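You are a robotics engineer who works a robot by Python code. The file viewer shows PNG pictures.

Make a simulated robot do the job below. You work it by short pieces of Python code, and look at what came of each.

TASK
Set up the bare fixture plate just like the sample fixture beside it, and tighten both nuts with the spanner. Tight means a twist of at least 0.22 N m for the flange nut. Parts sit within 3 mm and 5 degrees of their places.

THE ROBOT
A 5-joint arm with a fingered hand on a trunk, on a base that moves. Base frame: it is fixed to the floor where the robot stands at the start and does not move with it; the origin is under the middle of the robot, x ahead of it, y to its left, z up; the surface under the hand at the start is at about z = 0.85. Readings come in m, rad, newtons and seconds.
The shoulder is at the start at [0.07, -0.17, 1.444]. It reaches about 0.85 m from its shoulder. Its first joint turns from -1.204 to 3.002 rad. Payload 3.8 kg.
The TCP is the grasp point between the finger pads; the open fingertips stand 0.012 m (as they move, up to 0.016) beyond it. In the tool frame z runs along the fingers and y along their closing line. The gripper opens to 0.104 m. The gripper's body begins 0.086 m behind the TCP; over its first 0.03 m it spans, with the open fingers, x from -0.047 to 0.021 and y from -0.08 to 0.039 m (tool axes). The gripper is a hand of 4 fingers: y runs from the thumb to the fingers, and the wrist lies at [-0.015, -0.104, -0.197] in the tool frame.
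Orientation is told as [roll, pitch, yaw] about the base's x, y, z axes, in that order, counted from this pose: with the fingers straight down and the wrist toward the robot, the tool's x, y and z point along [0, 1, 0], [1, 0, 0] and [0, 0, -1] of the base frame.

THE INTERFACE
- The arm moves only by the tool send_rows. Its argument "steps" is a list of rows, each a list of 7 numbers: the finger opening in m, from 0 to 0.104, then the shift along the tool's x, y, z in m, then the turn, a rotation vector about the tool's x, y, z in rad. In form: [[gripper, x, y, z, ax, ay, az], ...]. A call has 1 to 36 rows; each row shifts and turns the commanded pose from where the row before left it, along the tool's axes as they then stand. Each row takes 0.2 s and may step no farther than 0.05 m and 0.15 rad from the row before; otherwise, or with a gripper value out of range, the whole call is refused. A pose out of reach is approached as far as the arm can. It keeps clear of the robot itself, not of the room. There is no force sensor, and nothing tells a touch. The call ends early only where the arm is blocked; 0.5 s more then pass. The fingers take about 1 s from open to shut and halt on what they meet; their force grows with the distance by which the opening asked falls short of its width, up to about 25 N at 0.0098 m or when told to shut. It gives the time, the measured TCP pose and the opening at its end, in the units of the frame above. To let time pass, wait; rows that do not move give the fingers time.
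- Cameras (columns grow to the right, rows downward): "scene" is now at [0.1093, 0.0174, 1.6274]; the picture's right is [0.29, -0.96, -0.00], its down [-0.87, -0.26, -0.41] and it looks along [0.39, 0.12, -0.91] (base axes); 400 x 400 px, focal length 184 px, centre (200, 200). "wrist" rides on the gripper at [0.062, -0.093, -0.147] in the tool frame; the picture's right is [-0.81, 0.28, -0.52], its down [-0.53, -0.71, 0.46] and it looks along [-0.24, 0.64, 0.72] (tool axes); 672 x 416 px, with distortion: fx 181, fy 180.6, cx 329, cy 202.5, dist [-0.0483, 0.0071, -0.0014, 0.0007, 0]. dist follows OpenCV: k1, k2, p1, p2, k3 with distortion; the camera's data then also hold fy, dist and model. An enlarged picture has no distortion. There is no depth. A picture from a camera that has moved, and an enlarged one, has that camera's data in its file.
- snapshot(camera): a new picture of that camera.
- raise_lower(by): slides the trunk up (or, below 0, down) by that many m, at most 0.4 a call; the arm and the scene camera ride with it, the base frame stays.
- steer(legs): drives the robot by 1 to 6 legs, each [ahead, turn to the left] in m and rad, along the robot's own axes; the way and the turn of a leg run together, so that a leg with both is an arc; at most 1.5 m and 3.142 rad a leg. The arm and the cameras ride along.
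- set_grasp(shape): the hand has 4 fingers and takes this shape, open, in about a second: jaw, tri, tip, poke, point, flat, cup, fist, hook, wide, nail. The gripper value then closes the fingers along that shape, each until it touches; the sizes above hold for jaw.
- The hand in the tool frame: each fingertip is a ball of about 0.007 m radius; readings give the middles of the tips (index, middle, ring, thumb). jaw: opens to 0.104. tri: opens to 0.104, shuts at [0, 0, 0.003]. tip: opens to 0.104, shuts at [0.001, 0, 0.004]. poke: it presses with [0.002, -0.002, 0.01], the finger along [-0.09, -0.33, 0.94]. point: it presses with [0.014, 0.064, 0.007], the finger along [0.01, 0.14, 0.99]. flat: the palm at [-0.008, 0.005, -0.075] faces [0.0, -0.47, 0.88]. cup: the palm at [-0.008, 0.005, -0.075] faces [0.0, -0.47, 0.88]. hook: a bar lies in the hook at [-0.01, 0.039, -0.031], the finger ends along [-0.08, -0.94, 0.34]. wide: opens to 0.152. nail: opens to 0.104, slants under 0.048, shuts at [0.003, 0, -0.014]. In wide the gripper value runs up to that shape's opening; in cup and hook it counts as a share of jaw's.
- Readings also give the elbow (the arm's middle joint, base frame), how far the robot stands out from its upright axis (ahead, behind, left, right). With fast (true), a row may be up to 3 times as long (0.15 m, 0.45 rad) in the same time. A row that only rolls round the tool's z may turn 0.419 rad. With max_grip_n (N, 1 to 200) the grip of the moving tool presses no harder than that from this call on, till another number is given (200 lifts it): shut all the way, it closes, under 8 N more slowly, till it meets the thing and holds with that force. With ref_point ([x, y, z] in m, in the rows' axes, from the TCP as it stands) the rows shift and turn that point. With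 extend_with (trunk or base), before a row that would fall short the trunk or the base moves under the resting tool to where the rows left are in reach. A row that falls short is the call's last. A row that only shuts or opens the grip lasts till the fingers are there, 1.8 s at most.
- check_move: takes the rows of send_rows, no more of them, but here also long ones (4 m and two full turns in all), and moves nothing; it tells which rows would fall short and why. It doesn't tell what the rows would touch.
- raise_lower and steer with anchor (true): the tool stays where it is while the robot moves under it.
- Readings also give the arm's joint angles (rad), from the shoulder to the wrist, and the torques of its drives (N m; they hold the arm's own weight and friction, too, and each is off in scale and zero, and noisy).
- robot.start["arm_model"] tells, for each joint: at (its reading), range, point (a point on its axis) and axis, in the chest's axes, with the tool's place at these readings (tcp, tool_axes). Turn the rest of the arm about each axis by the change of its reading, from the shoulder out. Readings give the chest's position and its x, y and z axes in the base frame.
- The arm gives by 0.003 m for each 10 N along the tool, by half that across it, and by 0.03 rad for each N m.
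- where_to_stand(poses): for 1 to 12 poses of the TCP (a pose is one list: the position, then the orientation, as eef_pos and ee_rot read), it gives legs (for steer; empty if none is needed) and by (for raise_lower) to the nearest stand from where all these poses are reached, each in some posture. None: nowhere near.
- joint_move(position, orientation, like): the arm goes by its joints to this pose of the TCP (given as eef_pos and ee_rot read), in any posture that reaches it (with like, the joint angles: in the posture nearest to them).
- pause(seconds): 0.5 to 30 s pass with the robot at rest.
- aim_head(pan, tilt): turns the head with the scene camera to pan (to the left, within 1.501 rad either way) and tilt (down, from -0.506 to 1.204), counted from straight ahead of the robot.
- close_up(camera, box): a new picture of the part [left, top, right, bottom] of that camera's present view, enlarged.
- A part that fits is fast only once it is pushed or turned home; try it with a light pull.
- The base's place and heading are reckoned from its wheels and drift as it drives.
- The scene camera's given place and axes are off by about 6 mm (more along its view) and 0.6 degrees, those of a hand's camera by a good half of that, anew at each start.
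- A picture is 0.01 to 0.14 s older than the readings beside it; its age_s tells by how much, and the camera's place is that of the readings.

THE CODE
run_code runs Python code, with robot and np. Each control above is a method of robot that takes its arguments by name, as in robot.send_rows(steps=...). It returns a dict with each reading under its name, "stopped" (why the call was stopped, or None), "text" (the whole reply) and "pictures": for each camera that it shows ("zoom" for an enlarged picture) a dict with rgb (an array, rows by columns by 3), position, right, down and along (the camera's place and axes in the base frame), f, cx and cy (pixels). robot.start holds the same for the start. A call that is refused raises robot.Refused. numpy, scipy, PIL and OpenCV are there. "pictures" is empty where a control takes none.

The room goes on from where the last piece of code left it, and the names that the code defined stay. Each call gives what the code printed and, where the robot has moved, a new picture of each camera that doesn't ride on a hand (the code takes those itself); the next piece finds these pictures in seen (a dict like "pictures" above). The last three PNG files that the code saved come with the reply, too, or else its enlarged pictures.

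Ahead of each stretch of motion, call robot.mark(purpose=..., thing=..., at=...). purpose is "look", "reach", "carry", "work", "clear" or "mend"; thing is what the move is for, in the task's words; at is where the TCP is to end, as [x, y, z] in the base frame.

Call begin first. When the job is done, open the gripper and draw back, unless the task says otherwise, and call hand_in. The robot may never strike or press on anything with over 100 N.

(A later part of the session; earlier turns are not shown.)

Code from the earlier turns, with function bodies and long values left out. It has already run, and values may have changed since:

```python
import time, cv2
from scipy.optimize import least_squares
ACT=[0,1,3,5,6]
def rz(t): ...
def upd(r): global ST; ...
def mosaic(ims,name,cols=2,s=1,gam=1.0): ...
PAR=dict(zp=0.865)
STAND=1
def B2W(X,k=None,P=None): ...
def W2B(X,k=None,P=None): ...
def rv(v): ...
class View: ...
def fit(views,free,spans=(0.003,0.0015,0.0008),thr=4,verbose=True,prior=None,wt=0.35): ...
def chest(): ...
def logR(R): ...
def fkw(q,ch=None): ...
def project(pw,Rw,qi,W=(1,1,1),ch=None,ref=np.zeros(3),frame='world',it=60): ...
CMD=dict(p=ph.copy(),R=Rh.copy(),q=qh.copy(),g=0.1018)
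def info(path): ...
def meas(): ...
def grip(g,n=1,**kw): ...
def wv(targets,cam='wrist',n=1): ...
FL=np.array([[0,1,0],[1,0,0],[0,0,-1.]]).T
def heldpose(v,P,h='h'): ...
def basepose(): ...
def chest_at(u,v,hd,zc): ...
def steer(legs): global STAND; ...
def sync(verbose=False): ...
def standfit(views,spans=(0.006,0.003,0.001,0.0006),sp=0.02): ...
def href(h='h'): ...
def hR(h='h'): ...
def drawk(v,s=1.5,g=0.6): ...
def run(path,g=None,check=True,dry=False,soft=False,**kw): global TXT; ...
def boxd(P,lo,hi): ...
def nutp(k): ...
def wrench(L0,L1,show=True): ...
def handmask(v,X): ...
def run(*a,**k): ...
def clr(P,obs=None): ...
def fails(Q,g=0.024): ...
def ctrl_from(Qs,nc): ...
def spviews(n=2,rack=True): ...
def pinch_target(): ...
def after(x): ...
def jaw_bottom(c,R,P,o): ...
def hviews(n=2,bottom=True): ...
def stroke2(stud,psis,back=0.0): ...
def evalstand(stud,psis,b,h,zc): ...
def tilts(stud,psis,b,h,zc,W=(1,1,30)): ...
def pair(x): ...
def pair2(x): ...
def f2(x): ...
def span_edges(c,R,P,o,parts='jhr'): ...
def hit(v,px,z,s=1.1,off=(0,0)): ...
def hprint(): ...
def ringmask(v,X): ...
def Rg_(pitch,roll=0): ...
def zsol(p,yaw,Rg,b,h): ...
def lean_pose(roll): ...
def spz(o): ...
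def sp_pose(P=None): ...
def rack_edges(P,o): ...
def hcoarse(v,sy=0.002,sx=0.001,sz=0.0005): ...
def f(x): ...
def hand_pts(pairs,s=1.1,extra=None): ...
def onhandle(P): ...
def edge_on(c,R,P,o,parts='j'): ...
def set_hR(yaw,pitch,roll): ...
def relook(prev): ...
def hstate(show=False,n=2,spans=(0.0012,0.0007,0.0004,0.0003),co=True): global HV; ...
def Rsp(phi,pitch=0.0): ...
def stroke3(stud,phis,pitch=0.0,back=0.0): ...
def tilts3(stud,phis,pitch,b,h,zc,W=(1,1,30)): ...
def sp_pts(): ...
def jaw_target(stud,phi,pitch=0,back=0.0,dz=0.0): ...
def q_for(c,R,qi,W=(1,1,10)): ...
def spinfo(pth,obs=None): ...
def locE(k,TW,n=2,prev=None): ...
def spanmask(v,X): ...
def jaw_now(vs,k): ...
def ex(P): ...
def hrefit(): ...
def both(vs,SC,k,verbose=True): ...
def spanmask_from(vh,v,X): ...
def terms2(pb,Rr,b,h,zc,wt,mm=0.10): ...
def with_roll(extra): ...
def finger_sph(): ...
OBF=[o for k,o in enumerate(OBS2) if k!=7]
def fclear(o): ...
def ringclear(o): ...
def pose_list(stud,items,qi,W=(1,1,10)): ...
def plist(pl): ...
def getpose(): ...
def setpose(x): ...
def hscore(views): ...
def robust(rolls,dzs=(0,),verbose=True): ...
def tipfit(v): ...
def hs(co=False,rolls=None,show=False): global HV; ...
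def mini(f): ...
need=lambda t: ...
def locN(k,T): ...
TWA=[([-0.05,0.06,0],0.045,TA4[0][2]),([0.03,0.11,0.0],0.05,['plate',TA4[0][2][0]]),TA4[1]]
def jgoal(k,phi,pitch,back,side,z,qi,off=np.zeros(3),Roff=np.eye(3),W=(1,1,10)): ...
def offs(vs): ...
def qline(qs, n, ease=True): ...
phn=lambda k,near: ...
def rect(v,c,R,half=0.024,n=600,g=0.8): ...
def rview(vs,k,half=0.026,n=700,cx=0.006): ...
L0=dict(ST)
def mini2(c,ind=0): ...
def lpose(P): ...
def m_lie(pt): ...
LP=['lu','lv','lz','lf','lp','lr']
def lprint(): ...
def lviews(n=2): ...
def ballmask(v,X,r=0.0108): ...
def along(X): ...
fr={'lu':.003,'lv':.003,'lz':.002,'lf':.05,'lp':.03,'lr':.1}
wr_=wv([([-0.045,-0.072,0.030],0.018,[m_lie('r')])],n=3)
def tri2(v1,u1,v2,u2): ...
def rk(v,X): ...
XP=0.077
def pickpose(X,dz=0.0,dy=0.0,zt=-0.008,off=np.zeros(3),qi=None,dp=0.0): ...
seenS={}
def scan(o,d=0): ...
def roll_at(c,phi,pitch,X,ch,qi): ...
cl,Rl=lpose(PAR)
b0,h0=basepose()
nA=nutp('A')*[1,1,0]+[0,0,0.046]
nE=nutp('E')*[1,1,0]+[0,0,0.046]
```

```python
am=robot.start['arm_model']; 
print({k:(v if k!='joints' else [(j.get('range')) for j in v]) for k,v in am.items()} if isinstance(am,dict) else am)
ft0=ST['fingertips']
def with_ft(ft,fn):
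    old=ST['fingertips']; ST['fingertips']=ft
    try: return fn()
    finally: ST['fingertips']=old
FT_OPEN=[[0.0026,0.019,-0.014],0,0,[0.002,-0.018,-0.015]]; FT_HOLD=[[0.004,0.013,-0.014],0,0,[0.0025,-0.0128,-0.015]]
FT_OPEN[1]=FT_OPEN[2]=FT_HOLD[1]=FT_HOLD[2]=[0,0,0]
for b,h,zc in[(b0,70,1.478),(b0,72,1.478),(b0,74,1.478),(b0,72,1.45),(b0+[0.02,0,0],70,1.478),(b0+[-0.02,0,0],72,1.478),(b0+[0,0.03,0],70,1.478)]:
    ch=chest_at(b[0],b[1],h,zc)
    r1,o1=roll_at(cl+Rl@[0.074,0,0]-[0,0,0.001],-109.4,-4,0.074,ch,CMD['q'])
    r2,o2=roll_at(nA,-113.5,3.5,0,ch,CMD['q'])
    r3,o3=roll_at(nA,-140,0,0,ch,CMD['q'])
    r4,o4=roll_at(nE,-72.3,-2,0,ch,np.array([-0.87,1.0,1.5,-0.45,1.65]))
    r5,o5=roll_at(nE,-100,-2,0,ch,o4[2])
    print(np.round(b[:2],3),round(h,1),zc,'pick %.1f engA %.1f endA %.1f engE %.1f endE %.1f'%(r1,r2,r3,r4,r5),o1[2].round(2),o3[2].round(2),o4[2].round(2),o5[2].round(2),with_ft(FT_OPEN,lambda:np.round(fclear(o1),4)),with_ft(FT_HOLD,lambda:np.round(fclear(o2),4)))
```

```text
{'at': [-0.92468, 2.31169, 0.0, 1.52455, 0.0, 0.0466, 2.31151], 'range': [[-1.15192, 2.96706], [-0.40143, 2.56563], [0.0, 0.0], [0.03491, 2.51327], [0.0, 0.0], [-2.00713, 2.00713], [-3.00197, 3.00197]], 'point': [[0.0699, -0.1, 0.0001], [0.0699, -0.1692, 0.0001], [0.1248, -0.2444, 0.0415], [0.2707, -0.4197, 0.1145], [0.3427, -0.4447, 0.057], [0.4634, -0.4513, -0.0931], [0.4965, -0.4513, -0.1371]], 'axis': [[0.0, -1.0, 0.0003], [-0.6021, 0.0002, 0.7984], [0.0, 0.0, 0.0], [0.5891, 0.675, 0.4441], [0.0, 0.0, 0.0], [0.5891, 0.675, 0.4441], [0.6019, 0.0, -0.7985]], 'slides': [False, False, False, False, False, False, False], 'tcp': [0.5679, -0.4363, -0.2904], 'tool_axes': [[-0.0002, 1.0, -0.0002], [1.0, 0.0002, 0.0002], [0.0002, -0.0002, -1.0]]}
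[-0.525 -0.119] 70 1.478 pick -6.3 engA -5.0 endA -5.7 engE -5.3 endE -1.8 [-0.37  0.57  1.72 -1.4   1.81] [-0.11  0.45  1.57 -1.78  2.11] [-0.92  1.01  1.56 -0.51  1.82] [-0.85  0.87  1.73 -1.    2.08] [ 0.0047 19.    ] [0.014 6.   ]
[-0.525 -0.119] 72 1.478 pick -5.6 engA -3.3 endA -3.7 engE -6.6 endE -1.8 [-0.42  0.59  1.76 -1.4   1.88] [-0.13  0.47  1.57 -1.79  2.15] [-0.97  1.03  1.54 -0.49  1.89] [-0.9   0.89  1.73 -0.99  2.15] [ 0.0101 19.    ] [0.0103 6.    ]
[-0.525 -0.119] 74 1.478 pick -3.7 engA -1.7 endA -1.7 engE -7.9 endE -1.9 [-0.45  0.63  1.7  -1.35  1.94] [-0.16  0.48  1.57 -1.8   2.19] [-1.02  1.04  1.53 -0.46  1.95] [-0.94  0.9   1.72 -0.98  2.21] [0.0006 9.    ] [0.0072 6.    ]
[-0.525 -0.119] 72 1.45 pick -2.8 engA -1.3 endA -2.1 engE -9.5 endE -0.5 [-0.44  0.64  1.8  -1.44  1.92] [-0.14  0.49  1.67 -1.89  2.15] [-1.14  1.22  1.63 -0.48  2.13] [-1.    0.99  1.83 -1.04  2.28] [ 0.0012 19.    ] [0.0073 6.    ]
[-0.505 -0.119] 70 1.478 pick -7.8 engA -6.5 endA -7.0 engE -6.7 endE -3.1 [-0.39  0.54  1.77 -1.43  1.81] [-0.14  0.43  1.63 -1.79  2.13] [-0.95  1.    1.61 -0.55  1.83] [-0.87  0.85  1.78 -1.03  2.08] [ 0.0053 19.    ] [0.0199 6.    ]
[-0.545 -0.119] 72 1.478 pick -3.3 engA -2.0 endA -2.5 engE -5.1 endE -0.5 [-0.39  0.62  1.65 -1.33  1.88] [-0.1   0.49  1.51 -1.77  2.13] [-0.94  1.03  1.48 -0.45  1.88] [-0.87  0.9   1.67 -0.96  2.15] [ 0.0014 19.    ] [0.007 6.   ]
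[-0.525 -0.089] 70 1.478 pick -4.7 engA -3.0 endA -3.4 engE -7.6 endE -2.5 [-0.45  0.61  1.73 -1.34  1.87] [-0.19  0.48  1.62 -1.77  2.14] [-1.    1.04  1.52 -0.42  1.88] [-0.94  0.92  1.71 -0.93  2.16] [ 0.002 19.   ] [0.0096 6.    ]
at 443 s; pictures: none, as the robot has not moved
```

```python
def sp_state(q,X,ch=None):
    p,R=fkw(q,ch); c,Rs=spz([p,R]); return c+Rs@[X,0,0],np.degrees([np.arctan2(Rs[1,0],Rs[0,0]),np.arcsin(Rs[2,0]),np.arcsin(Rs[2,1])])
def exact(c,phi,pitch,roll,X,ch=None,qi=None,wp=1.0,wr=1.0):
    q=np.array(CMD['q'] if qi is None else qi,float); ch=ch or chest()
    def f(q):
        p,a=sp_state(q,X,ch); return np.r_[(p-c)*1e3*30,((a[0]-phi+180)%360-180)*30,wp*(a[1]-pitch),wr*(a[2]-roll)]
    s=least_squares(f,q,xtol=1e-10,ftol=1e-10); q=s.x
    return [*fkw(q,ch),q],sp_state(q,X,ch)[1]
def fam(c,phi,X,ch,qi,ts=(-6,-3,0,3,6)):
    return '  '.join('(%.1f,%.1f)'%tuple(exact(c,phi,t,0,X,ch,qi,1,0.001)[1][1:]) for t in ts)
qE=np.array([-0.87,1.0,1.5,-0.45,1.65])
for b,h,zc in[(b0,h0,1.478),(b0,68,1.478),(b0,72,1.478),(b0,76,1.478),(b0,72,1.45)]:
    ch=chest_at(b[0],b[1],h,zc); print(round(h,1),zc)
    print('  pick',fam(cl+Rl@[0.074,0,0],-109.4,0.074,ch,CMD['q']))
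    print('  engA',fam(nA,-113.5,0,ch,CMD['q']))
    print('  engE',fam(nE,-72.3,0,ch,qE))
```

```text
60.5 1.478
  pick (-6.0,-11.1)  (-3.0,-11.5)  (-0.0,-12.2)  (3.0,-12.9)  (6.0,-13.7)
  engA (-6.0,-11.7)  (-3.0,-11.9)  (-0.0,-12.3)  (3.0,-12.8)  (6.0,-13.4)
  engE (-6.0,0.0)  (-3.0,-0.1)  (-0.0,-0.2)  (3.0,-0.3)  (6.0,-0.6)
68 1.478
  pick (-6.0,-7.2)  (-3.0,-7.1)  (-0.0,-7.2)  (3.0,-7.4)  (6.0,-7.7)
  engA (-6.0,-7.2)  (-3.0,-6.9)  (0.0,-6.7)  (3.0,-6.6)  (6.0,-6.8)
  engE (-6.0,-4.8)  (-3.0,-4.3)  (0.0,-3.8)  (3.0,-3.3)  (6.0,-2.8)
72 1.478
  pick (-6.0,-5.2)  (-3.0,-4.8)  (0.0,-4.6)  (3.0,-4.6)  (6.0,-4.7)
  engA (-6.0,-4.9)  (-3.0,-4.3)  (0.0,-3.8)  (3.0,-3.5)  (6.0,-3.4)
  engE (-6.0,-7.6)  (-3.0,-6.9)  (0.0,-6.1)  (3.0,-5.2)  (6.0,-4.4)
76 1.478
  pick (-6.0,-3.3)  (-3.0,-2.7)  (0.0,-2.2)  (3.0,-1.9)  (6.0,-1.8)
  engA (-6.0,-2.6)  (-3.0,-1.7)  (0.0,-0.9)  (3.0,-0.4)  (6.0,-0.0)
  engE (-6.0,-10.5)  (-3.0,-9.6)  (0.0,-8.6)  (3.0,-7.4)  (6.0,-6.1)
72 1.45
  pick (-6.0,-3.3)  (-3.0,-2.9)  (0.0,-2.7)  (3.0,-2.7)  (6.0,-2.8)
  engA (-6.0,-2.9)  (-3.0,-2.3)  (0.0,-1.8)  (3.0,-1.5)  (6.0,-1.4)
  engE (-6.0,-11.5)  (-3.0,-10.4)  (0.0,-8.9)  (3.0,-7.1)  (6.0,-5.4)
at 443 s; pictures: none, as the robot has not moved
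```

```python
for h in(66,68,70,72,74):
  ch=chest_at(b0[0],b0[1],h,1.478); out=[]
  for X in(0.074,0.078):
    setpose([0.002+X-0.071,-0.0005,-0.008,-2.7,1.2,0])
    o1,a1=exact(cl+Rl@[X,0,0]-[0,0,0.001],-109.4,-4,0,X,ch,None,1,0.001)
    o1b,_=exact(cl+Rl@[X,0,0]+[0.0040,-0.0033,0.000],-109.4,-4,0,X,ch,None,1,0.001)
    o2,a2=exact(nA,-113.5,3,0,0,ch,None,1,0.001)
    def fc(o,ft):
        def g():
            C,r=finger_sph(); P=W2B(o[0]+C@o[1].T); return (clr(P,[OBF[2]])-r).min()*1e3
        return with_ft(ft,g)
    out.append('X%d roll %.1f/%.1f flange: pick %.1f reseat %.1f eng %.1f'%(X*1e3,a1[2],a2[2],fc(o1,FT_OPEN),fc(o1b,FT_OPEN),fc(o2,FT_HOLD)))
  print(h,' | '.join(out))
mini(steer); mini(standfit)
```

```text
66 X74 roll -8.2/-8.2 flange: pick -1.2 reseat -4.9 eng 3.3 | X78 roll -8.2/-8.1 flange: pick 0.3 reseat -3.4 eng 5.0
68 X74 roll -7.1/-6.6 flange: pick -0.7 reseat -4.1 eng 4.4 | X78 roll -7.1/-6.5 flange: pick 0.8 reseat -2.7 eng 6.0
70 X74 roll -6.1/-5.1 flange: pick -0.1 reseat -3.2 eng 5.5 | X78 roll -6.0/-4.9 flange: pick 1.3 reseat -1.9 eng 7.1
72 X74 roll -5.0/-3.5 flange: pick 0.6 reseat -2.3 eng 6.2 | X78 roll -5.0/-3.4 flange: pick 2.0 reseat -1.1 eng 8.0
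74 X74 roll -4.0/-1.9 flange: pick 1.3 reseat -1.3 eng 7.0 | X78 roll -4.0/-1.8 flange: pick 2.7 reseat -0.2 eng 8.8
== steer 
 
 chest + NULL call0 unpack_seque ->c0, R0_ upd + NULL robot .steer legs ('legs',) call1 call1 ->r 
 r 'stopped' [] to_bool pop_jump_if_ print + NULL 'STOPPED' r 'text' [] call2 pop_top 
 STAND 1 + ->k set_stand + NULL k PAR 'sx' STAND format_simpl build_string2 [] PAR 'sy' STAND format_simpl build_string2 [] PAR 'sa' STAND format_simpl build_string2 [] call4 pop_top k ->STAND 
 sync + NULL True call1 pop_top print + NULL 'base' basepose + NULL call0 call2 pop_top rep + NULL call0 pop_top r return_value
== standfit 
 
 STAND ->k 'sx' k format_simpl build_string2 sp 'sy' k format_simpl build_string2 sp 'sa' k format_simpl build_string2 sp build_map3 ->f nuis + NULL views call1 ->n np .array f get_iter x swap build_list0 swap get_iter for_iter ->x PAR x [] list_append jump_backwar end_for pop_top swap ->x call1 ->old 
 fit + NULL views build_map0 f dict_update n dict_update spans, n get_iter x swap build_map0 swap get_iter for_iter ->x, x 0 map_add jump_backwar end_for pop_top swap ->x 3 False ('prior', 'thr', 'verbose') call6 pop_top 
 print + NULL 'stand change' np .array f get_iter x swap build_list0 swap get_iter for_iter ->x PAR x [] list_append jump_backwar end_for pop_top swap ->x call1 old - 1000.0 * .round 1 call1 'med' views get_iter x swap build_list0 swap get_iter for_iter ->x round + NULL float + NULL np .median np .abs vres + NULL x PAR call2 call1 call1 call1 2 call2 list_append jump_backwar end_for pop_top swap ->x sorted + NULL set + NULL <code object <genexpr> at 0x7fa47cc1f230 make_functio views get_iter call0 call1 call1 get_iter p_ j swap build_map0 swap get_iter for_iter ->p_, p_ range + NULL 6 call1 get_iter j swap build_list0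 swap get_iter for_iter ->j round + NULL PAR 'n' p_ format_simpl '_' j format_simpl build_string4 [] 1000.0 * 1 call2 list_append jump_backwar end_for pop_top swap ->j map_add jump_backwar end_for pop_top swap ->j ->p_ call5 pop_top return_const 
 swap pop_top 
 swap ->x reraise 
 swap pop_top 
 swap ->x reraise 
 swap pop_top 
 swap ->x reraise 
 swap pop_top 
 swap ->x reraise 
 swap pop_top 
 swap ->j reraise 
 swap pop_top 
 swap ->j ->p_ reraise
  -- inner <genexpr> 
    return_gener pop_top .0 get_iter for_iter ->x, x .pose yield_value pop_top jump_backwar end_for pop_top return_const 
    call3 reraise
at 443 s; pictures: none, as the robot has not moved
```

```python
sync(True)
setpose([0.002+XP-0.071,-0.0005,-0.008,-2.7,1.2,0])
up,_=exact(cl+Rl@[XP,0,0]+[-0.003,0.002,0.030],-109.4,-3,0,XP,None,None,1,0.001)
pth=qline([CMD['q'],up[2]],4); info(pth); f_=fails([o[2] for o in pth],0.021); print(f_)
if not f_[0]:
    run(pth,[0.021,0.021,0.0175,0.0175])
    print(ST['opening'],ST['fingertips'])
    C_,r_=finger_sph(); P_=W2B(meas()[0]+C_@meas()[1].T); print('lowest',(P_[:,2]-r_).min(),'clr',(clr(P_,OBF)-r_).min())
```

```text
cmd vs model [-0.1 -0.5 -0.1] q diff [ 0.004 -0.007 -0.014  0.008 -0.002] fit 0.67
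rows 4 margin 0.52 maxtilt 11.2 end [-0.0241 -0.0031  0.0578] yaw -21.7 tilt 10.5 q [-0.21  0.47  1.75 -1.48  1.56]
([], '')
t 444.2 bench mm [-24.8  -2.9  57.6] err mm [-0.6  0.2 -0.2] rot err [-1.  1.  2.] yaw -21.6 tilt 10.5 open 0.0176 chest z 1.4781 tq [2.51, 7.5, 4.18, 0.0, 0.12]
0.0176 [[0.003, 0.0157, -0.015], [-0.0086, -0.0041, -0.0467], [-0.0252, -0.0064, -0.055], [0.0018, -0.0171, -0.0151]]
lowest 0.06090869679893968 clr 0.020238949437344694
at 444 s; pictures: scene
```

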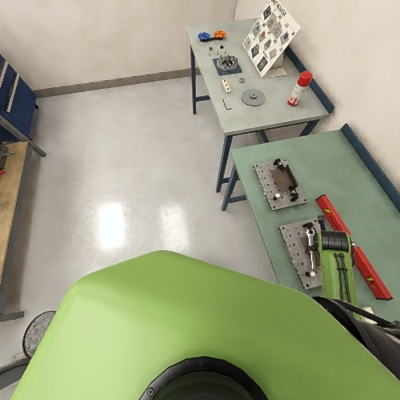

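```python
steer([[0.0,float(np.radians(12.3))]])
s_=wv([([0,0.34,0.015],0.13,['sholes'])],'scene');standfit(s_); print(basepose())
w,s=lviews()
lw={f'n{w[0].pose}_{j}':0.003 for j in range(6)}
fit(w[:3],{**lw,'kAa':.05},(0.002,0.001,0.0005,0.0003),prior={j:0 for j in lw},thr=2.5)
print('vision-reading',(w[0].toolb()[0]-W2B(ST['eef_pos']))*1e3,np.degrees(PAR['kAa']))
mosaic([drawk(v,1.0,0.8) for v in w[:4]]+[cv2.resize(drawk(v,1.5,0.8),(672,672))[128:544] for v in s[1:]],'a.png',2)
```

```text
cmd vs model [-0.   0.6  0.1] q diff [ 0.002 -0.002 -0.002 -0.001 -0.001] fit 0.49
base (array([-0.5241, -0.1209,  0.6106]), np.float64(72.60121608979149))
t 445.8 bench mm [-60.2  99.6  58.8] err mm [-0.9  0.4  0.6] rot err [-1. -1.  1.] yaw -9.5 tilt 10.4 open 0.0175 chest z 1.4781 tq [3.4, 6.64, 3.95, 0.08, 0.04]
stand change [0.3 0.7 0.1] med [0.67] {'s284': [-0.0, -0.0, -0.0, 0.1, 0.4, -0.2]}
(array([-0.5246, -0.1214,  0.6106]), np.float64(72.59660062354945))
views [(30, 0.57), (43, 0.7), (18, 0.92)]
kAa=377.46(32.30)
vision-reading [ 1.4813 -0.1038 -1.2004] 21.626699608769854
at 446 s; pictures: scene, a.png
```

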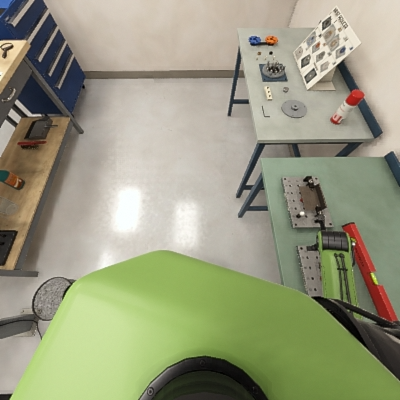

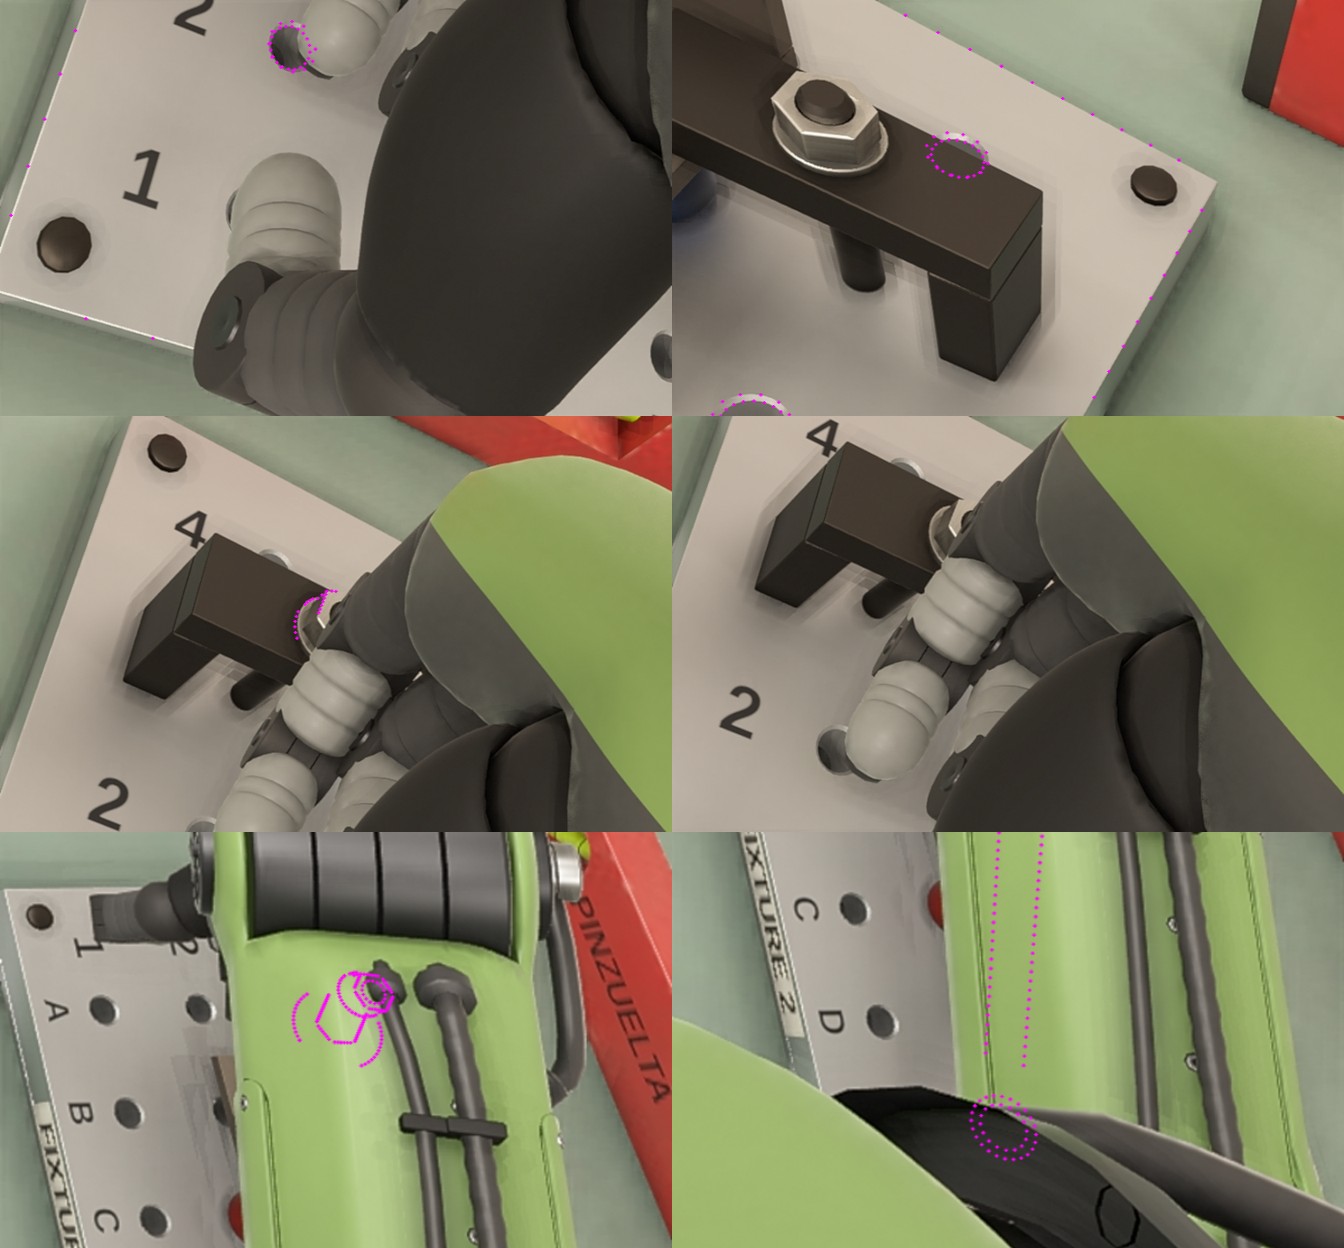

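```python
XP=0.077
setpose([0.002+XP-0.071,-0.0007,-0.008,-2.7,1.2,0])
cl,Rl=lpose(PAR); cX=cl+Rl@[XP,0,0]
def fingclr(o):
    C,r=finger_sph(); P=W2B(o[0]+C@o[1].T); c,R=lpose(PAR); L=(P-c)@R
    dsp=np.minimum(boxd(L,[0.0,-0.0075,-0.0022],[0.15,0.0075,0.0022]),boxd(L,[-0.012,-0.0148,-0.0027],[0.017,0.0148,0.0027]))-r
    return np.array([(clr(P,[OBF[2]])-r).min(),(clr(P,[OBF[3]])-r).min(),(clr(P,OBF[:2]+OBF[4:5])-r).min(),dsp.min()])*1e3
hov,a=exact(cX+[0,0,0.011],-109.4,-4,0,XP,None,None,1,0.001); print(a)
mid,_=exact(cX+[-0.008,0.022,0.021],-106.5,-3.5,0,XP,None,None,1,0.001)
pth=qline([CMD['q'],mid[2],hov[2]],8); info(pth)
for o in pth: print((W2B(o[0])*1e3).round(1),fingclr(o).round(1))
f_=fails([o[2] for o in pth],0.0175); print(f_)
if not f_[0] and min(fingclr(o).min() for o in pth)>2:
    robot.mark(purpose='mend',thing='spanner that slipped from the pinch',at=[float(x) for x in hov[0]])
    run(pth,0.0175)
    w,s=lviews()
    lw={f'n{w[0].pose}_{j}':0.003 for j in range(6)}
    fit(w[:3],{**lw,'kAa':.05},(0.002,0.001,0.0005,0.0003),prior={j:0 for j in lw},thr=2.5)
    print('vision-reading',(w[0].toolb()[0]-W2B(ST['eef_pos']))*1e3,np.degrees(PAR['kAa']),ST['fingertips'])
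    mosaic([drawk(v,1.0,0.8) for v in w[1:]]+[cv2.resize(drawk(v,1.5,0.8),(672,672))[128:544] for v in s[1:]],'a.png',2)
```

```text
[-109.4      -4.       -3.9858]
rows 8 margin 0.52 maxtilt 9.7 end [-0.0201 -0.0053  0.0386] yaw -21.9 tilt 4.9 q [-0.44  0.62  1.74 -1.39  1.91]
[-55.2  87.   57.4] [47.  36.9 32.  24.2]
[-49.1  71.9  56.1] [39.1 30.7 28.3 21.3]
[-42.5  55.6  54.5] [34.  27.4 30.8 19. ]
[-36.4  40.1  52.5] [29.  25.7 26.2 16.7]
[-31.3  26.3  50.4] [24.6 23.8 27.1 16.2]
[-27.6  15.   48.3] [21.2 21.9 32.5 13.8]
[-23.4   3.4  43.2] [15.6 16.9 39.1  8. ]
[-20.1  -5.3  38.6] [11.1 12.4 30.8  6.1]
([], '')
t 447.9 bench mm [-19.7  -4.5  39.5] err mm [0.4 0.8 0.8] rot err [-3. -2. -3.] yaw -22.1 tilt 4.7 open 0.0175 chest z 1.4781 tq [-0.09, 8.4, 3.6, -0.24, 0.02]
views [(120, 0.44), (49, 0.99), (70, 0.33)]
kAa=378.27(14.16)
vision-reading [-0.2694 -1.2107 -0.7058] 21.673470061066027 [[0.003, 0.0157, -0.015], [-0.0086, -0.0041, -0.0467], [-0.0252, -0.0064, -0.055], [0.0018, -0.0171, -0.0151]]
at 448 s; pictures: scene, a.png
```

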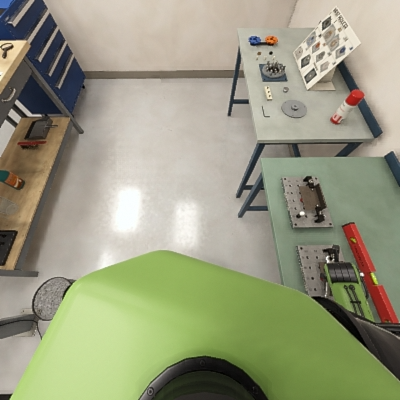

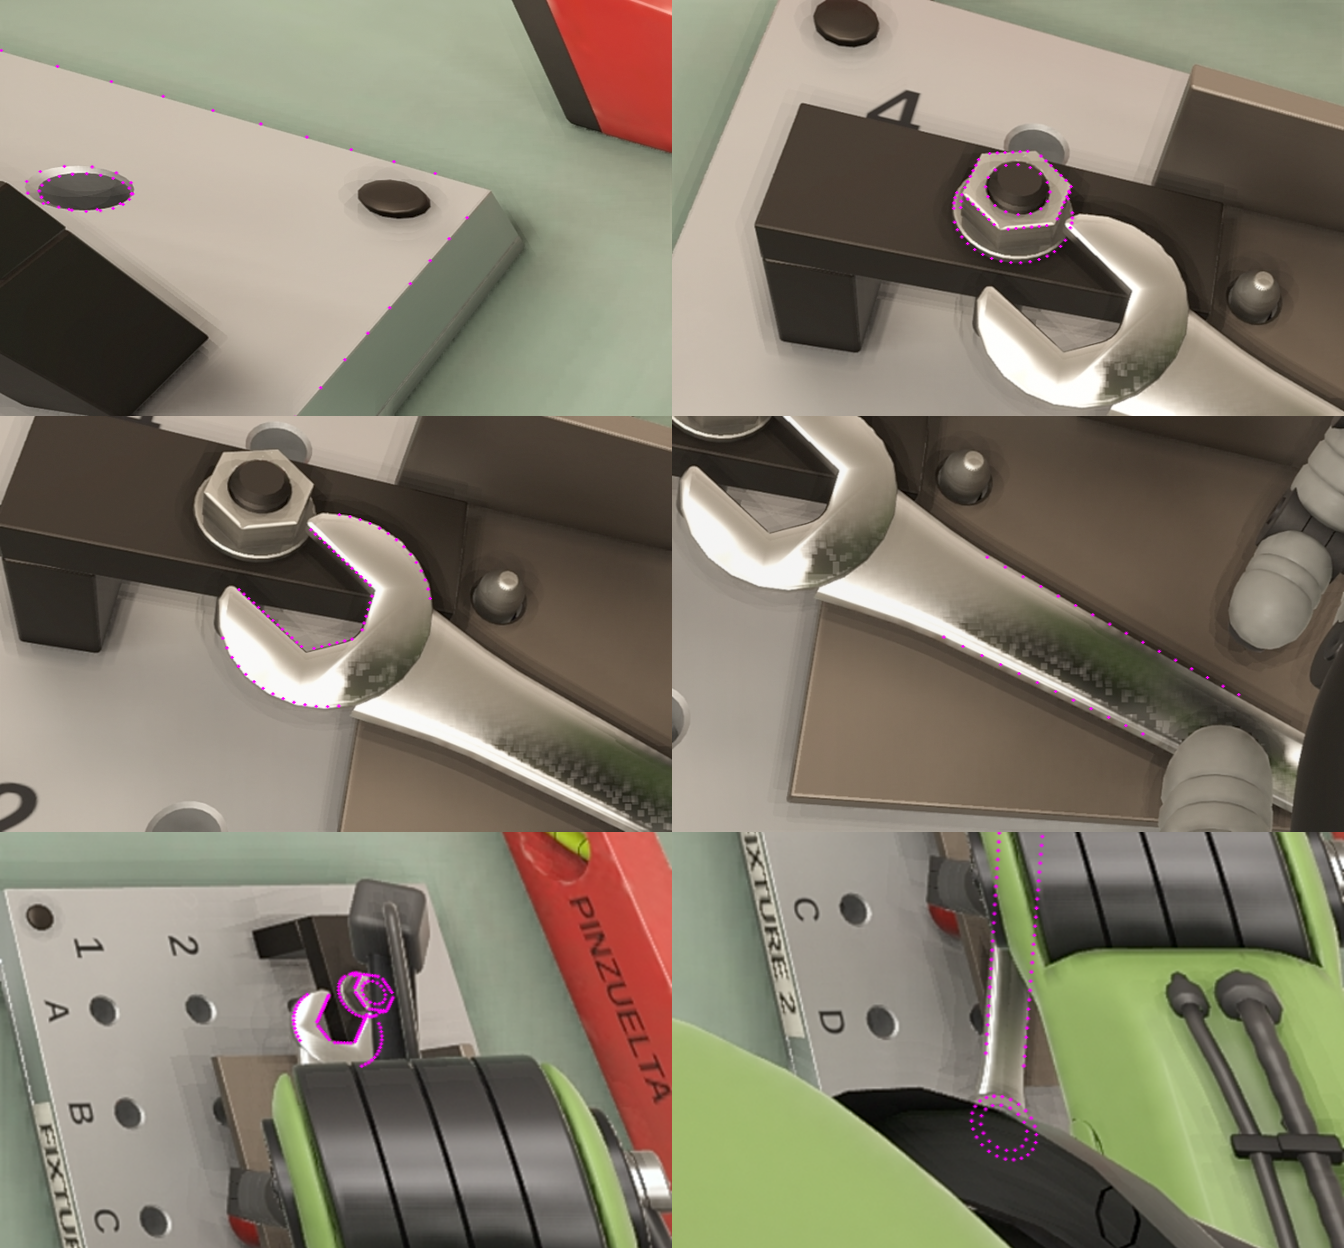

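```python
z0=ST['eef_pos'][2]-W2B(ST['eef_pos'])[2]
for t in sorted(seenS):
    st=seenS[t]
    if (256<t<267 or 368<t<397 or 417<t<429) and st.get('shape')=='nail':
        ft=np.array(st['fingertips'])*1e3; r,p,y=st['ee_rot']
        R=rz(y)@rv([0,p,0])@rv([r,0,0])@np.array([[0,1,0],[1,0,0],[0,0,-1.]]).T
        zt=(st['eef_pos'][2]-z0)*1e3
        print(t,'op',st['opening'],'tcp z %.1f'%zt,'x,y axis z %.1f %.1f'%(np.degrees(R[2,0]),np.degrees(R[2,1])),'index ball z %.1f thumb ball z %.1f'%(zt+(R@ft[0])[2],zt+(R@ft[3])[2]),np.round(np.array(st['joint torques'])[ACT],2))
```

```text
257.2 op 0.0238 tcp z 57.6 x,y axis z -1.3 -4.5 index ball z 70.1 thumb ball z 74.1 [-1.43  7.34  2.67  0.07  0.01]
258.8 op 0.0238 tcp z 57.9 x,y axis z -1.4 -4.6 index ball z 70.3 thumb ball z 74.4 [-0.61  6.45  2.42  0.21  0.05]
260.3 op 0.0238 tcp z -3.1 x,y axis z 0.1 -0.9 index ball z 10.7 thumb ball z 12.2 [-2.23  6.54  2.96  0.41  0.04]
261.5 op 0.0241 tcp z -25.8 x,y axis z -0.1 -0.1 index ball z -11.8 thumb ball z -10.8 [-2.81  6.75  2.77  0.22  0.1 ]
262.0 op 0.0241 tcp z -25.9 x,y axis z -0.1 0.1 index ball z -11.9 thumb ball z -10.9 [-3.27  6.34  1.68  0.16  0.07]
262.7 op 0.0156 tcp z -25.1 x,y axis z 0.0 0.2 index ball z -11.3 thumb ball z -11.3 [-3.77  5.58  1.63 -0.01 -0.02]
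264.0 op 0.0111 tcp z -9.6 x,y axis z 0.5 -0.5 index ball z 3.9 thumb ball z 5.5 [-2.87  6.95  3.35  0.39  0.02]
266.4 op 0.0111 tcp z 80.7 x,y axis z 0.1 -0.1 index ball z 94.3 thumb ball z 95.7 [ 0.47  7.3   1.81 -0.31  0.05]
369.1 op 0.0228 tcp z 80.1 x,y axis z 0.2 0.2 index ball z 93.3 thumb ball z 95.0 [-2.27 11.32 -2.95 -0.23  0.1 ]
370.4 op 0.0228 tcp z 81.1 x,y axis z 0.3 0.2 index ball z 94.3 thumb ball z 96.0 [-2.29 11.44 -3.17 -0.27  0.09]
372.0 op 0.0228 tcp z -11.8 x,y axis z 0.1 0.2 index ball z 1.4 thumb ball z 3.1 [-1.14 10.81 -3.16 -0.28  0.02]
372.7 op 0.023 tcp z -25.0 x,y axis z 0.2 0.1 index ball z -11.4 thumb ball z -10.1 [-2.11 10.25 -3.07 -0.15  0.01]
373.6 op 0.0137 tcp z -25.2 x,y axis z 0.1 0.2 index ball z -11.0 thumb ball z -10.3 [-2.27  8.8  -2.83 -0.03  0.  ]
374.3 op 0.0104 tcp z -25.0 x,y axis z 0.1 0.2 index ball z -10.0 thumb ball z -9.0 [-2.68  8.96 -2.17  0.3   0.04]
377.0 op 0.0 tcp z 158.3 x,y axis z 0.3 -0.1 index ball z 173.4 thumb ball z 175.3 [-1.57 10.47 -3.51 -0.27  0.03]
379.3 op 0.024 tcp z 182.1 x,y axis z 0.8 -0.7 index ball z 195.3 thumb ball z 197.2 [-1.96 11.79 -3.31 -0.13  0.09]
382.2 op 0.024 tcp z -17.7 x,y axis z 0.7 -0.7 index ball z -4.5 thumb ball z -2.6 [-1.16 10.98 -3.21 -0.15  0.02]
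383.7 op 0.0169 tcp z -25.8 x,y axis z -1.0 0.8 index ball z -10.4 thumb ball z -9.5 [-2.16  8.09 -1.99  0.01 -0.09]
385.0 op 0.0106 tcp z -24.4 x,y axis z -1.0 0.9 index ball z -9.2 thumb ball z -8.9 [-2.86  9.37 -2.5  -0.07 -0.03]
385.8 op 0.009 tcp z -23.3 x,y axis z -0.3 0.5 index ball z -9.8 thumb ball z -7.7 [-2.24 11.96 -3.71 -0.04  0.11]
386.7 op 0.0073 tcp z -15.2 x,y axis z -0.3 0.3 index ball z -0.5 thumb ball z -0.4 [-1.16 11.87 -3.87  0.04  0.09]
387.7 op 0.0073 tcp z -15.0 x,y axis z -0.3 0.3 index ball z -1.1 thumb ball z -0.2 [-1.75 12.01 -3.35 -0.09  0.07]
388.7 op 0.0073 tcp z -15.1 x,y axis z -0.3 0.3 index ball z -1.2 thumb ball z -0.3 [-1.52 11.82 -3.6  -0.08  0.08]
389.6 op 0.0073 tcp z -7.1 x,y axis z -0.3 0.3 index ball z 6.8 thumb ball z 7.7 [-1.23 12.22 -3.95  0.04  0.12]
390.8 op 0.0073 tcp z 41.6 x,y axis z -0.1 0.2 index ball z 55.5 thumb ball z 56.4 [-2.04 12.32 -3.86  0.01  0.14]
393.4 op 0.0068 tcp z -7.9 x,y axis z 12.2 -4.6 index ball z 5.8 thumb ball z 8.4 [-4.39 11.68 -3.44  0.08  0.07]
395.6 op 0.0282 tcp z -10.1 x,y axis z 11.9 -4.1 index ball z 3.3 thumb ball z 6.9 [-3.96 11.06 -3.24  0.03  0.06]
396.7 op 0.0282 tcp z 28.4 x,y axis z 11.9 -4.1 index ball z 41.8 thumb ball z 45.4 [-4.14 11.59 -3.44  0.15  0.08]
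418.2 op 0.0345 tcp z 10.3 x,y axis z 7.7 -1.2 index ball z 24.3 thumb ball z 26.3 [-4.04 11.54 -2.83  0.03  0.05]
419.4 op 0.0245 tcp z -11.4 x,y axis z 7.6 -1.1 index ball z 2.6 thumb ball z 3.5 [-3.87 11.1  -2.31 -0.08  0.02]
420.9 op 0.0246 tcp z -17.5 x,y axis z 7.3 -0.2 index ball z -3.2 thumb ball z -2.9 [-4.62 12.1  -2.3   0.09  0.1 ]
421.7 op 0.0246 tcp z -15.3 x,y axis z 7.4 -0.6 index ball z -1.1 thumb ball z -0.5 [-4.45 11.85 -2.54 -0.07  0.08]
423.2 op 0.0092 tcp z -15.4 x,y axis z 7.4 -0.6 index ball z -1.1 thumb ball z 0.8 [-3.79 11.7  -2.73  0.08  0.07]
423.7 op 0.0089 tcp z -15.3 x,y axis z 7.4 -0.6 index ball z -1.0 thumb ball z 0.9 [-4.36 12.09 -2.5   0.04  0.07]
424.6 op 0.0088 tcp z -5.0 x,y axis z 7.2 -0.2 index ball z 9.4 thumb ball z 9.9 [-4.61 12.33 -2.95  0.14  0.11]
426.2 op 0.0088 tcp z 88.2 x,y axis z 7.2 -0.2 index ball z 102.6 thumb ball z 103.1 [-4.59 12.46 -2.94  0.14  0.13]
427.9 op 0.0088 tcp z 88.5 x,y axis z 7.3 -0.3 index ball z 102.9 thumb ball z 103.4 [-3.67 11.58 -2.84  0.08  0.04]
at 448 s; pictures: none, as the robot has not moved
```

```python
offv=w[0].toolb()[0]-W2B(CMD['p']); print(offv*1e3)
setpose([0.002+XP-0.071,-0.0007,-0.0102,-2.7,1.2,0])
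pk,a=exact(cX-offv,-109.4,-4,0,XP,None,None,1,0.001); print(a,(W2B(pk[0])+offv)*1e3,fingclr([pk[0]+B2W(offv)-B2W(np.zeros(3)),pk[1]]).round(1))
pth=qline([CMD['q'],pk[2]],4); f_=fails([o[2] for o in pth],0.0175); print(f_)
X_=np.concatenate([e[0] for e in span_edges(np.zeros(3),np.eye(3),PAR,np.array([0.07,0,0.2]),'h')]); print((X_[np.abs(X_[:,0]-XP)<0.003]*1e3).round(2))
L0=dict(ST)
if not f_[0]:
    robot.mark(purpose='mend',thing='spanner that slipped from the pinch',at=[float(x) for x in pk[0]])
    run(pth,0.0175)
    print(ST['opening'],ST['fingertips'])
    w,s=lviews()
    lw={f'n{w[0].pose}_{j}':0.003 for j in range(6)}
    fit(w[:3],{**lw,'kAa':.05},(0.002,0.001,0.0005,0.0003),prior={j:0 for j in lw},thr=2.5)
    print('vision tcp',w[0].toolb()[0]*1e3)
    t_=wv([(cX,0.02,[m_lie('h')])],n=2); t_[0].keep=None
    for j in range(6): PAR[f'n{t_[0].pose}_{j}']=PAR[f'n{w[0].pose}_{j}']
    mosaic([drawk(v,1.0,0.8) for v in [w[3],t_[0]]],'a.png',2)
```

```text
[ 0.2477 -0.2974  0.2306]
[-109.4      -4.       -4.9819] [-20.3608  -5.1136  25.4587] [ 4.4 -1.  25.6  1.8]
([], '')
[[75.03  5.77  0.  ]
 [78.34  5.79  0.  ]
 [75.03 -7.64  0.  ]
 [78.34 -7.55  0.  ]]
t 449.0 bench mm [-19.6  -4.8  26.3] err mm [1. 0. 1.] rot err [ 5. -2. -2.] yaw -22.0 tilt 5.7 open 0.018 chest z 1.4782 tq [-0.62, 7.37, 2.87, 0.03, 0.09]
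0.018 [[0.0031, 0.0149, -0.0149], [-0.0086, -0.0041, -0.0467], [-0.0252, -0.0064, -0.055], [0.0018, -0.0171, -0.0151]]
views [(119, 0.37), (41, 0.93), (72, 0.34)]
kAa=376.40(14.24)
vision tcp [-19.5719  -4.5527  25.6811]
at 449 s; pictures: scene, a.png
```

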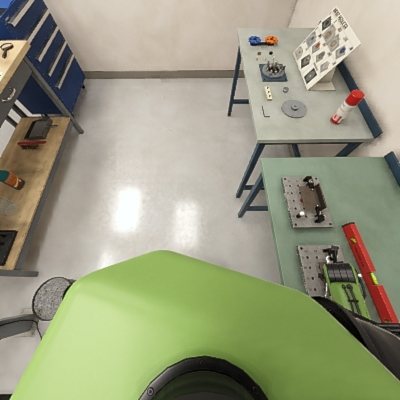

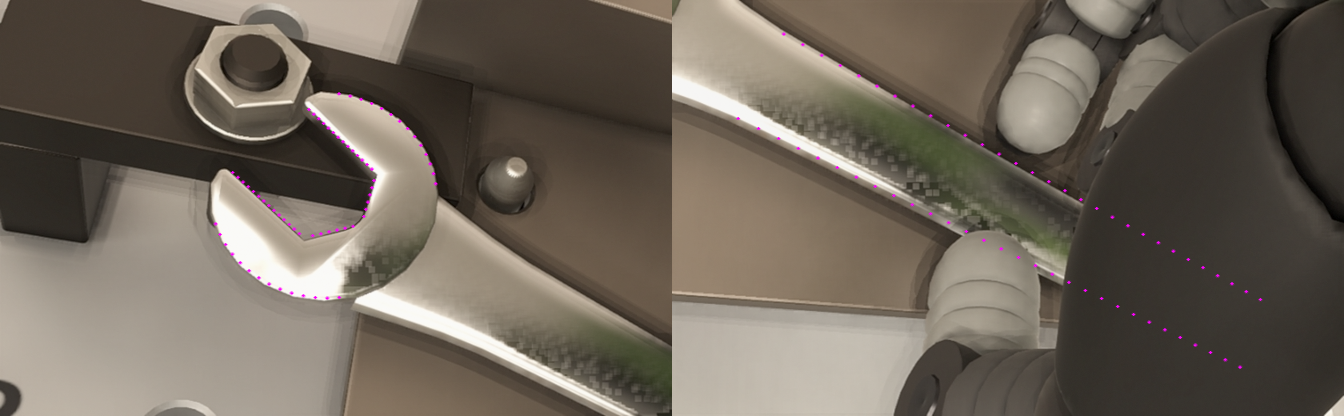

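```python
mini(grip)
def from_lying(v):
    t_,R_=v.toolb(PAR); c,R=lpose(PAR); j=R_.T@(c-t_); wv_=logR(R_.T@R@FL.T)
    PAR.update(hx=j[0],hy=j[1],hz=j[2],ha=wv_[0],hb=wv_[1],hc=wv_[2])
from_lying(w[0]); hprint()
grip(0.005,max_grip_n=3)
print(ST['opening'],ST['fingertips'],ST['time'])
HV=hviews(n=2,bottom=False); mosaic([drawk(v,1.0,0.8) for v in HV],'a.png',2)
```

```text
== grip 
 
 upd + NULL robot .send_rows () 'steps' g 0 0 0 0 0 0 build_list7 build_list1 n * build_map1 kw dict_merge call1 call1 ->r, g CMD 'g' store_subscr rep + NULL call0 pop_top print + NULL 'tips' np .array ST 'fingertips' [] call1 1000.0 * .round 1 call1 .tolist call0 call2 pop_top r return_value
   jaw [ 78.11  -4.8  -11.14] pinch [ 7.21 -1.19 -9.94] yaw -2.91 pitch 0.97 roll -17.39
t 450.4 bench mm [-20.   -4.9  26.5] err mm [ 0.6 -0.1  1.2] rot err [ 1. -3. -4.] yaw -22.1 tilt 5.6 open 0.0094 chest z 1.4781 tq [-0.05, 6.79, 2.98, -0.12, 0.02]
tips [[3.9, 9.6, -14.7], [-9.5, -2.8, -53.1], [-25.7, -6.2, -60.3], [2.2, -12.6, -16.6]]
0.0094 [[0.0039, 0.0096, -0.0147], [-0.0095, -0.0028, -0.0531], [-0.0257, -0.0062, -0.0603], [0.0022, -0.0126, -0.0166]] 450.4
at 450 s; pictures: scene, a.png
```

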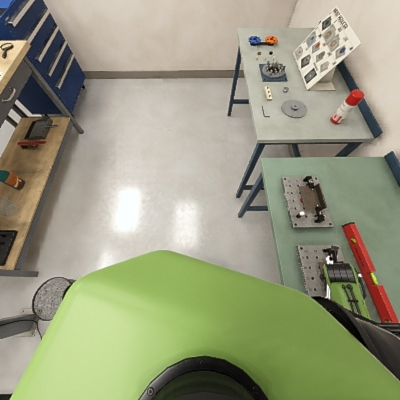

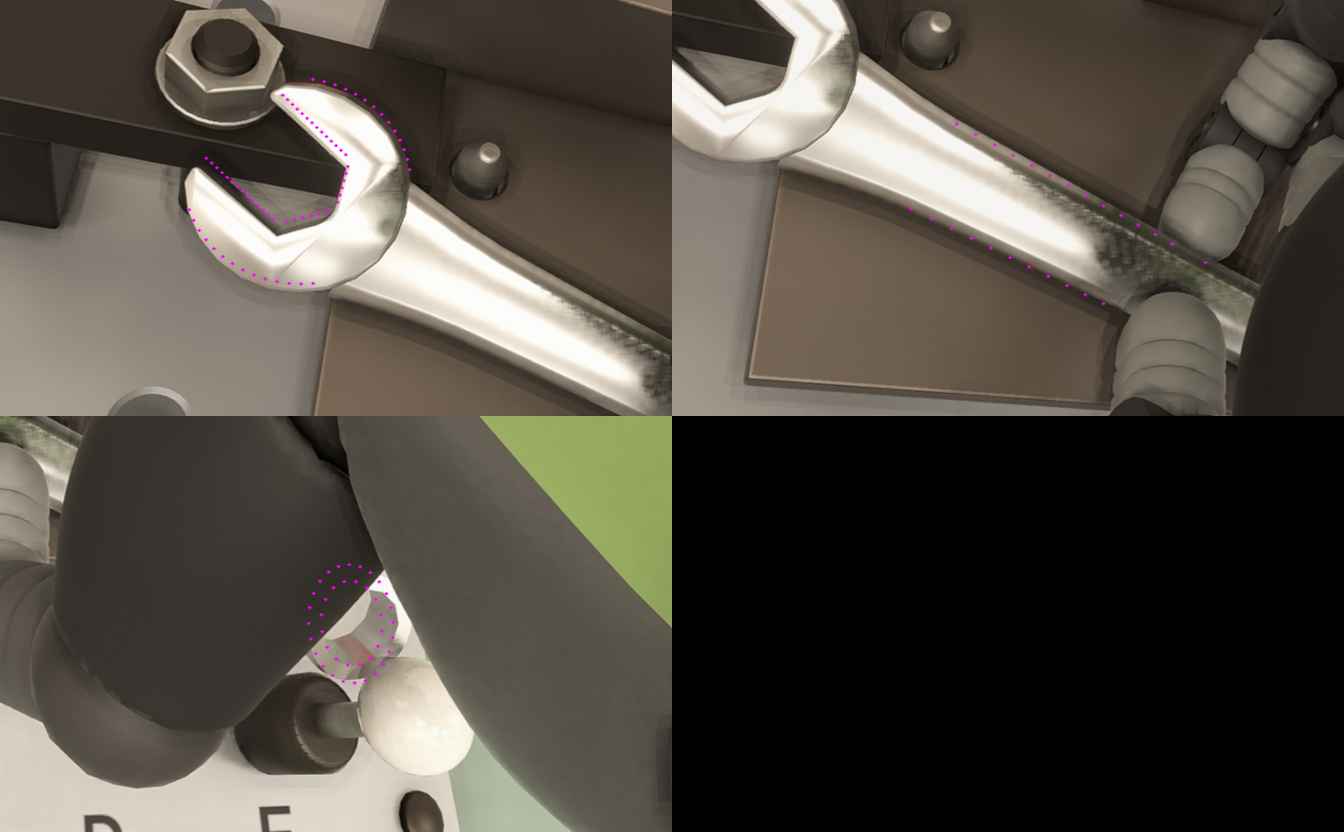

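```python
HV[2].keep=lambda v,X: ringmask(v,X)&ballmask(v,X)
robust((-17,-22,-27,-32),(0,0.0015,-0.0015))
vs,loc=locN('A',TWA); jaw_now(vs,'A')
mosaic([drawk(v,1.0,0.8) for v in HV]+[drawk(vs[-1],1,0.8)],'a.png',2)
```

```text
2.65 [  6.8  -2.3  -9.9  -4.    1.8 -14.6]
2.68 [  6.9  -0.2  -8.2  -3.1  -0.4 -28.3]
2.71 [  6.9  -0.3  -8.2  -3.1  -0.4 -26.7]
2.73 [  6.9  -0.7  -8.5  -3.1  -0.2 -23.9]
2.74 [  6.9  -0.8  -8.6  -3.1  -0.2 -23.6]
   jaw [ 77.62  -7.27 -12.08] pinch [ 6.83 -2.31 -9.88] yaw -4.00 pitch 1.77 roll -14.64
views [(119, 0.4), (10, 2.61), (40, 1.24), (67, 0.31)]
kAa=380.24(14.46)
jaw from nut: back 17.93 side -7.00 z 41.56 | phi -108.43 nut 21.79 nut-jaw -4.95 pitch -4.8 roll 9.8 | vision-reading [ 0.6  0.1 -1.3]
at 450 s; pictures: a.png
```

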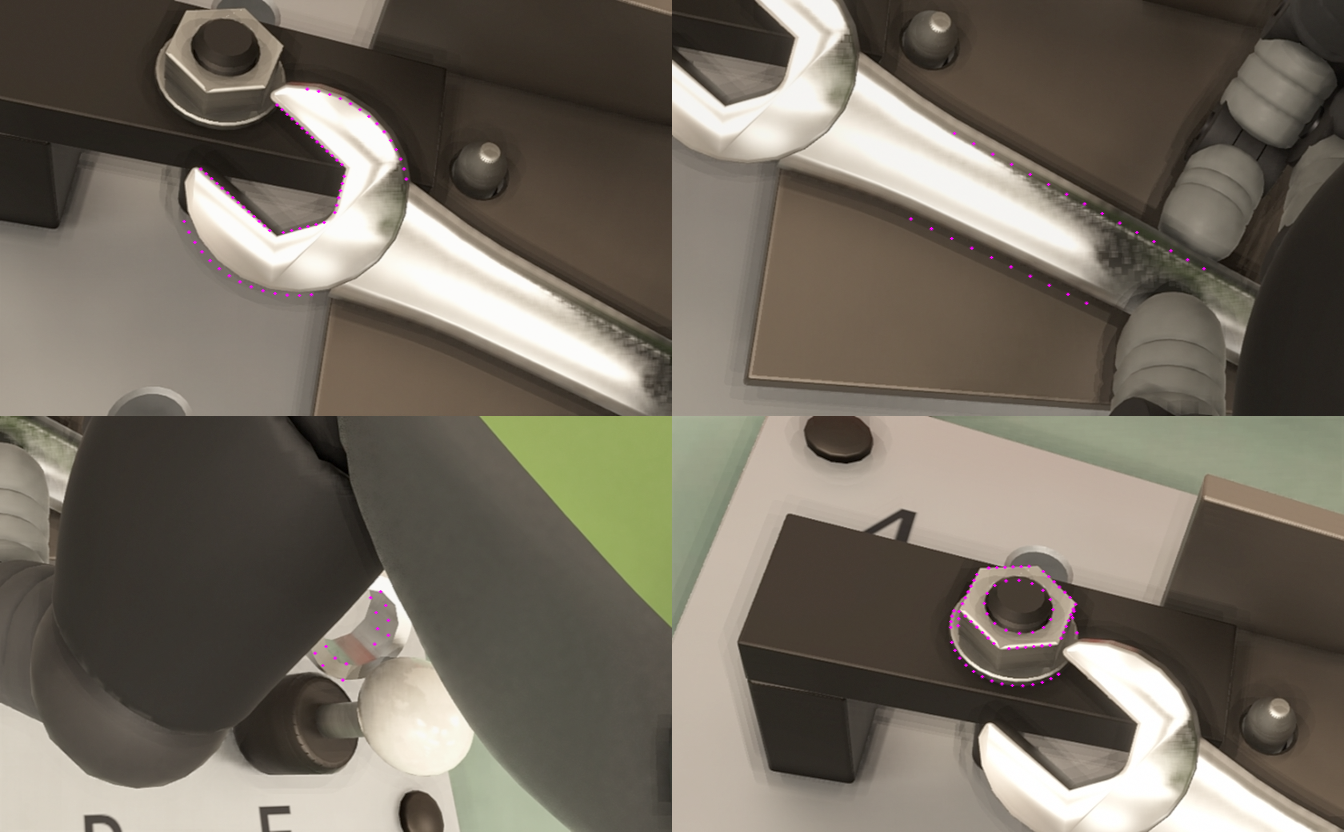

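```python
def to_lying(v):
    c,R=heldpose(v,PAR)
    PAR.update(lu=c[0],lv=c[1],lz=c[2],lf=np.arctan2(R[1,0],R[0,0]),lp=np.arcsin(R[2,0]),lr=np.arctan2(R[2,1],R[2,2]))
setpose([0.0069,-0.0003,-0.0082,-3.1,-0.4,-26.7]); to_lying(vs[0]); lprint()
def lfit(rolls,extra=True,show=True):
    global w,s,wr_
    w,s=lviews(); c,R=lpose(PAR)
    lw={f'n{w[0].pose}_{j}':0.003 for j in range(6)}; ls={f'n{s[0].pose}_{j}':0.004 for j in range(6)}
    w[2].keep=lambda v,X: handmask(v,X)&spanmask(v,X)
    fit(w[:3],{**lw,'kAa':.05},(0.002,0.001,0.0005,0.0003),prior={j:0 for j in lw},thr=2.5,verbose=False)
    s[0].keep=lambda v,X: X[:,0]<-0.045
    fit([s[0]],ls,(0.002,0.001),prior={j:0 for j in ls},thr=2.5,verbose=False)
    wr_=wv([(c+R@[0.151,0,0],0.018,[m_lie('r')])],n=2)
    for j in range(6): PAR[f'n{wr_[0].pose}_{j}']=PAR[f'n{w[0].pose}_{j}']
    wr_[0].keep=lambda v,X: ringmask(v,X)&ballmask(v,X)
    x0=[PAR[k] for k in LP]; out=[]
    for r0 in rolls:
        PAR.update(zip(LP,x0)); PAR['lr']=np.radians(r0)
        fit(w[3:]+wr_,fr,(0.0012,0.0008,0.0005,0.0003),thr=2.0,verbose=False)
        sc=hscore([(w[3],2),(w[4],1),(wr_[0],1)]); print('%.2f'%sc,end=' '); lprint(); out.append((sc,[PAR[k] for k in LP]))
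    out.sort(key=lambda a:a[0]); PAR.update(zip(LP,out[0][1]))
    if show: mosaic([drawk(v,1.0,0.8) for v in w[3:]+wr_]+[cv2.resize(drawk(v,1.5,0.8),(672,672))[128:544] for v in s[1:]],'a.png',2)
lfit((12,17,22,27))
```

```text
jaw [ 6.77 68.06 36.95] mid [-16.5   1.1  33.7] ring [-42.7 -74.4  30.1] phi -109.15 pitch -2.60 roll 21.91
4.72 jaw [ 8.5  67.68 33.93] mid [-14.9   0.6  32.3] ring [-41.2 -74.9  30.5] phi -109.22 pitch -1.30 roll 24.46
5.08 jaw [ 8.26 67.68 34.99] mid [-15.7   0.9  33.3] ring [-42.7 -74.4  31.5] phi -109.73 pitch -1.33 roll 31.97
3.86 jaw [ 6.63 68.03 37.14] mid [-16.7   1.1  33.9] ring [-43.1 -74.4  30.2] phi -109.24 pitch -2.62 roll 20.19
4.94 jaw [ 8.55 67.68 33.72] mid [-15.7   1.   32. ] ring [-43.  -74.2  30. ] phi -109.98 pitch -1.39 roll 24.45
at 450 s; pictures: a.png
```

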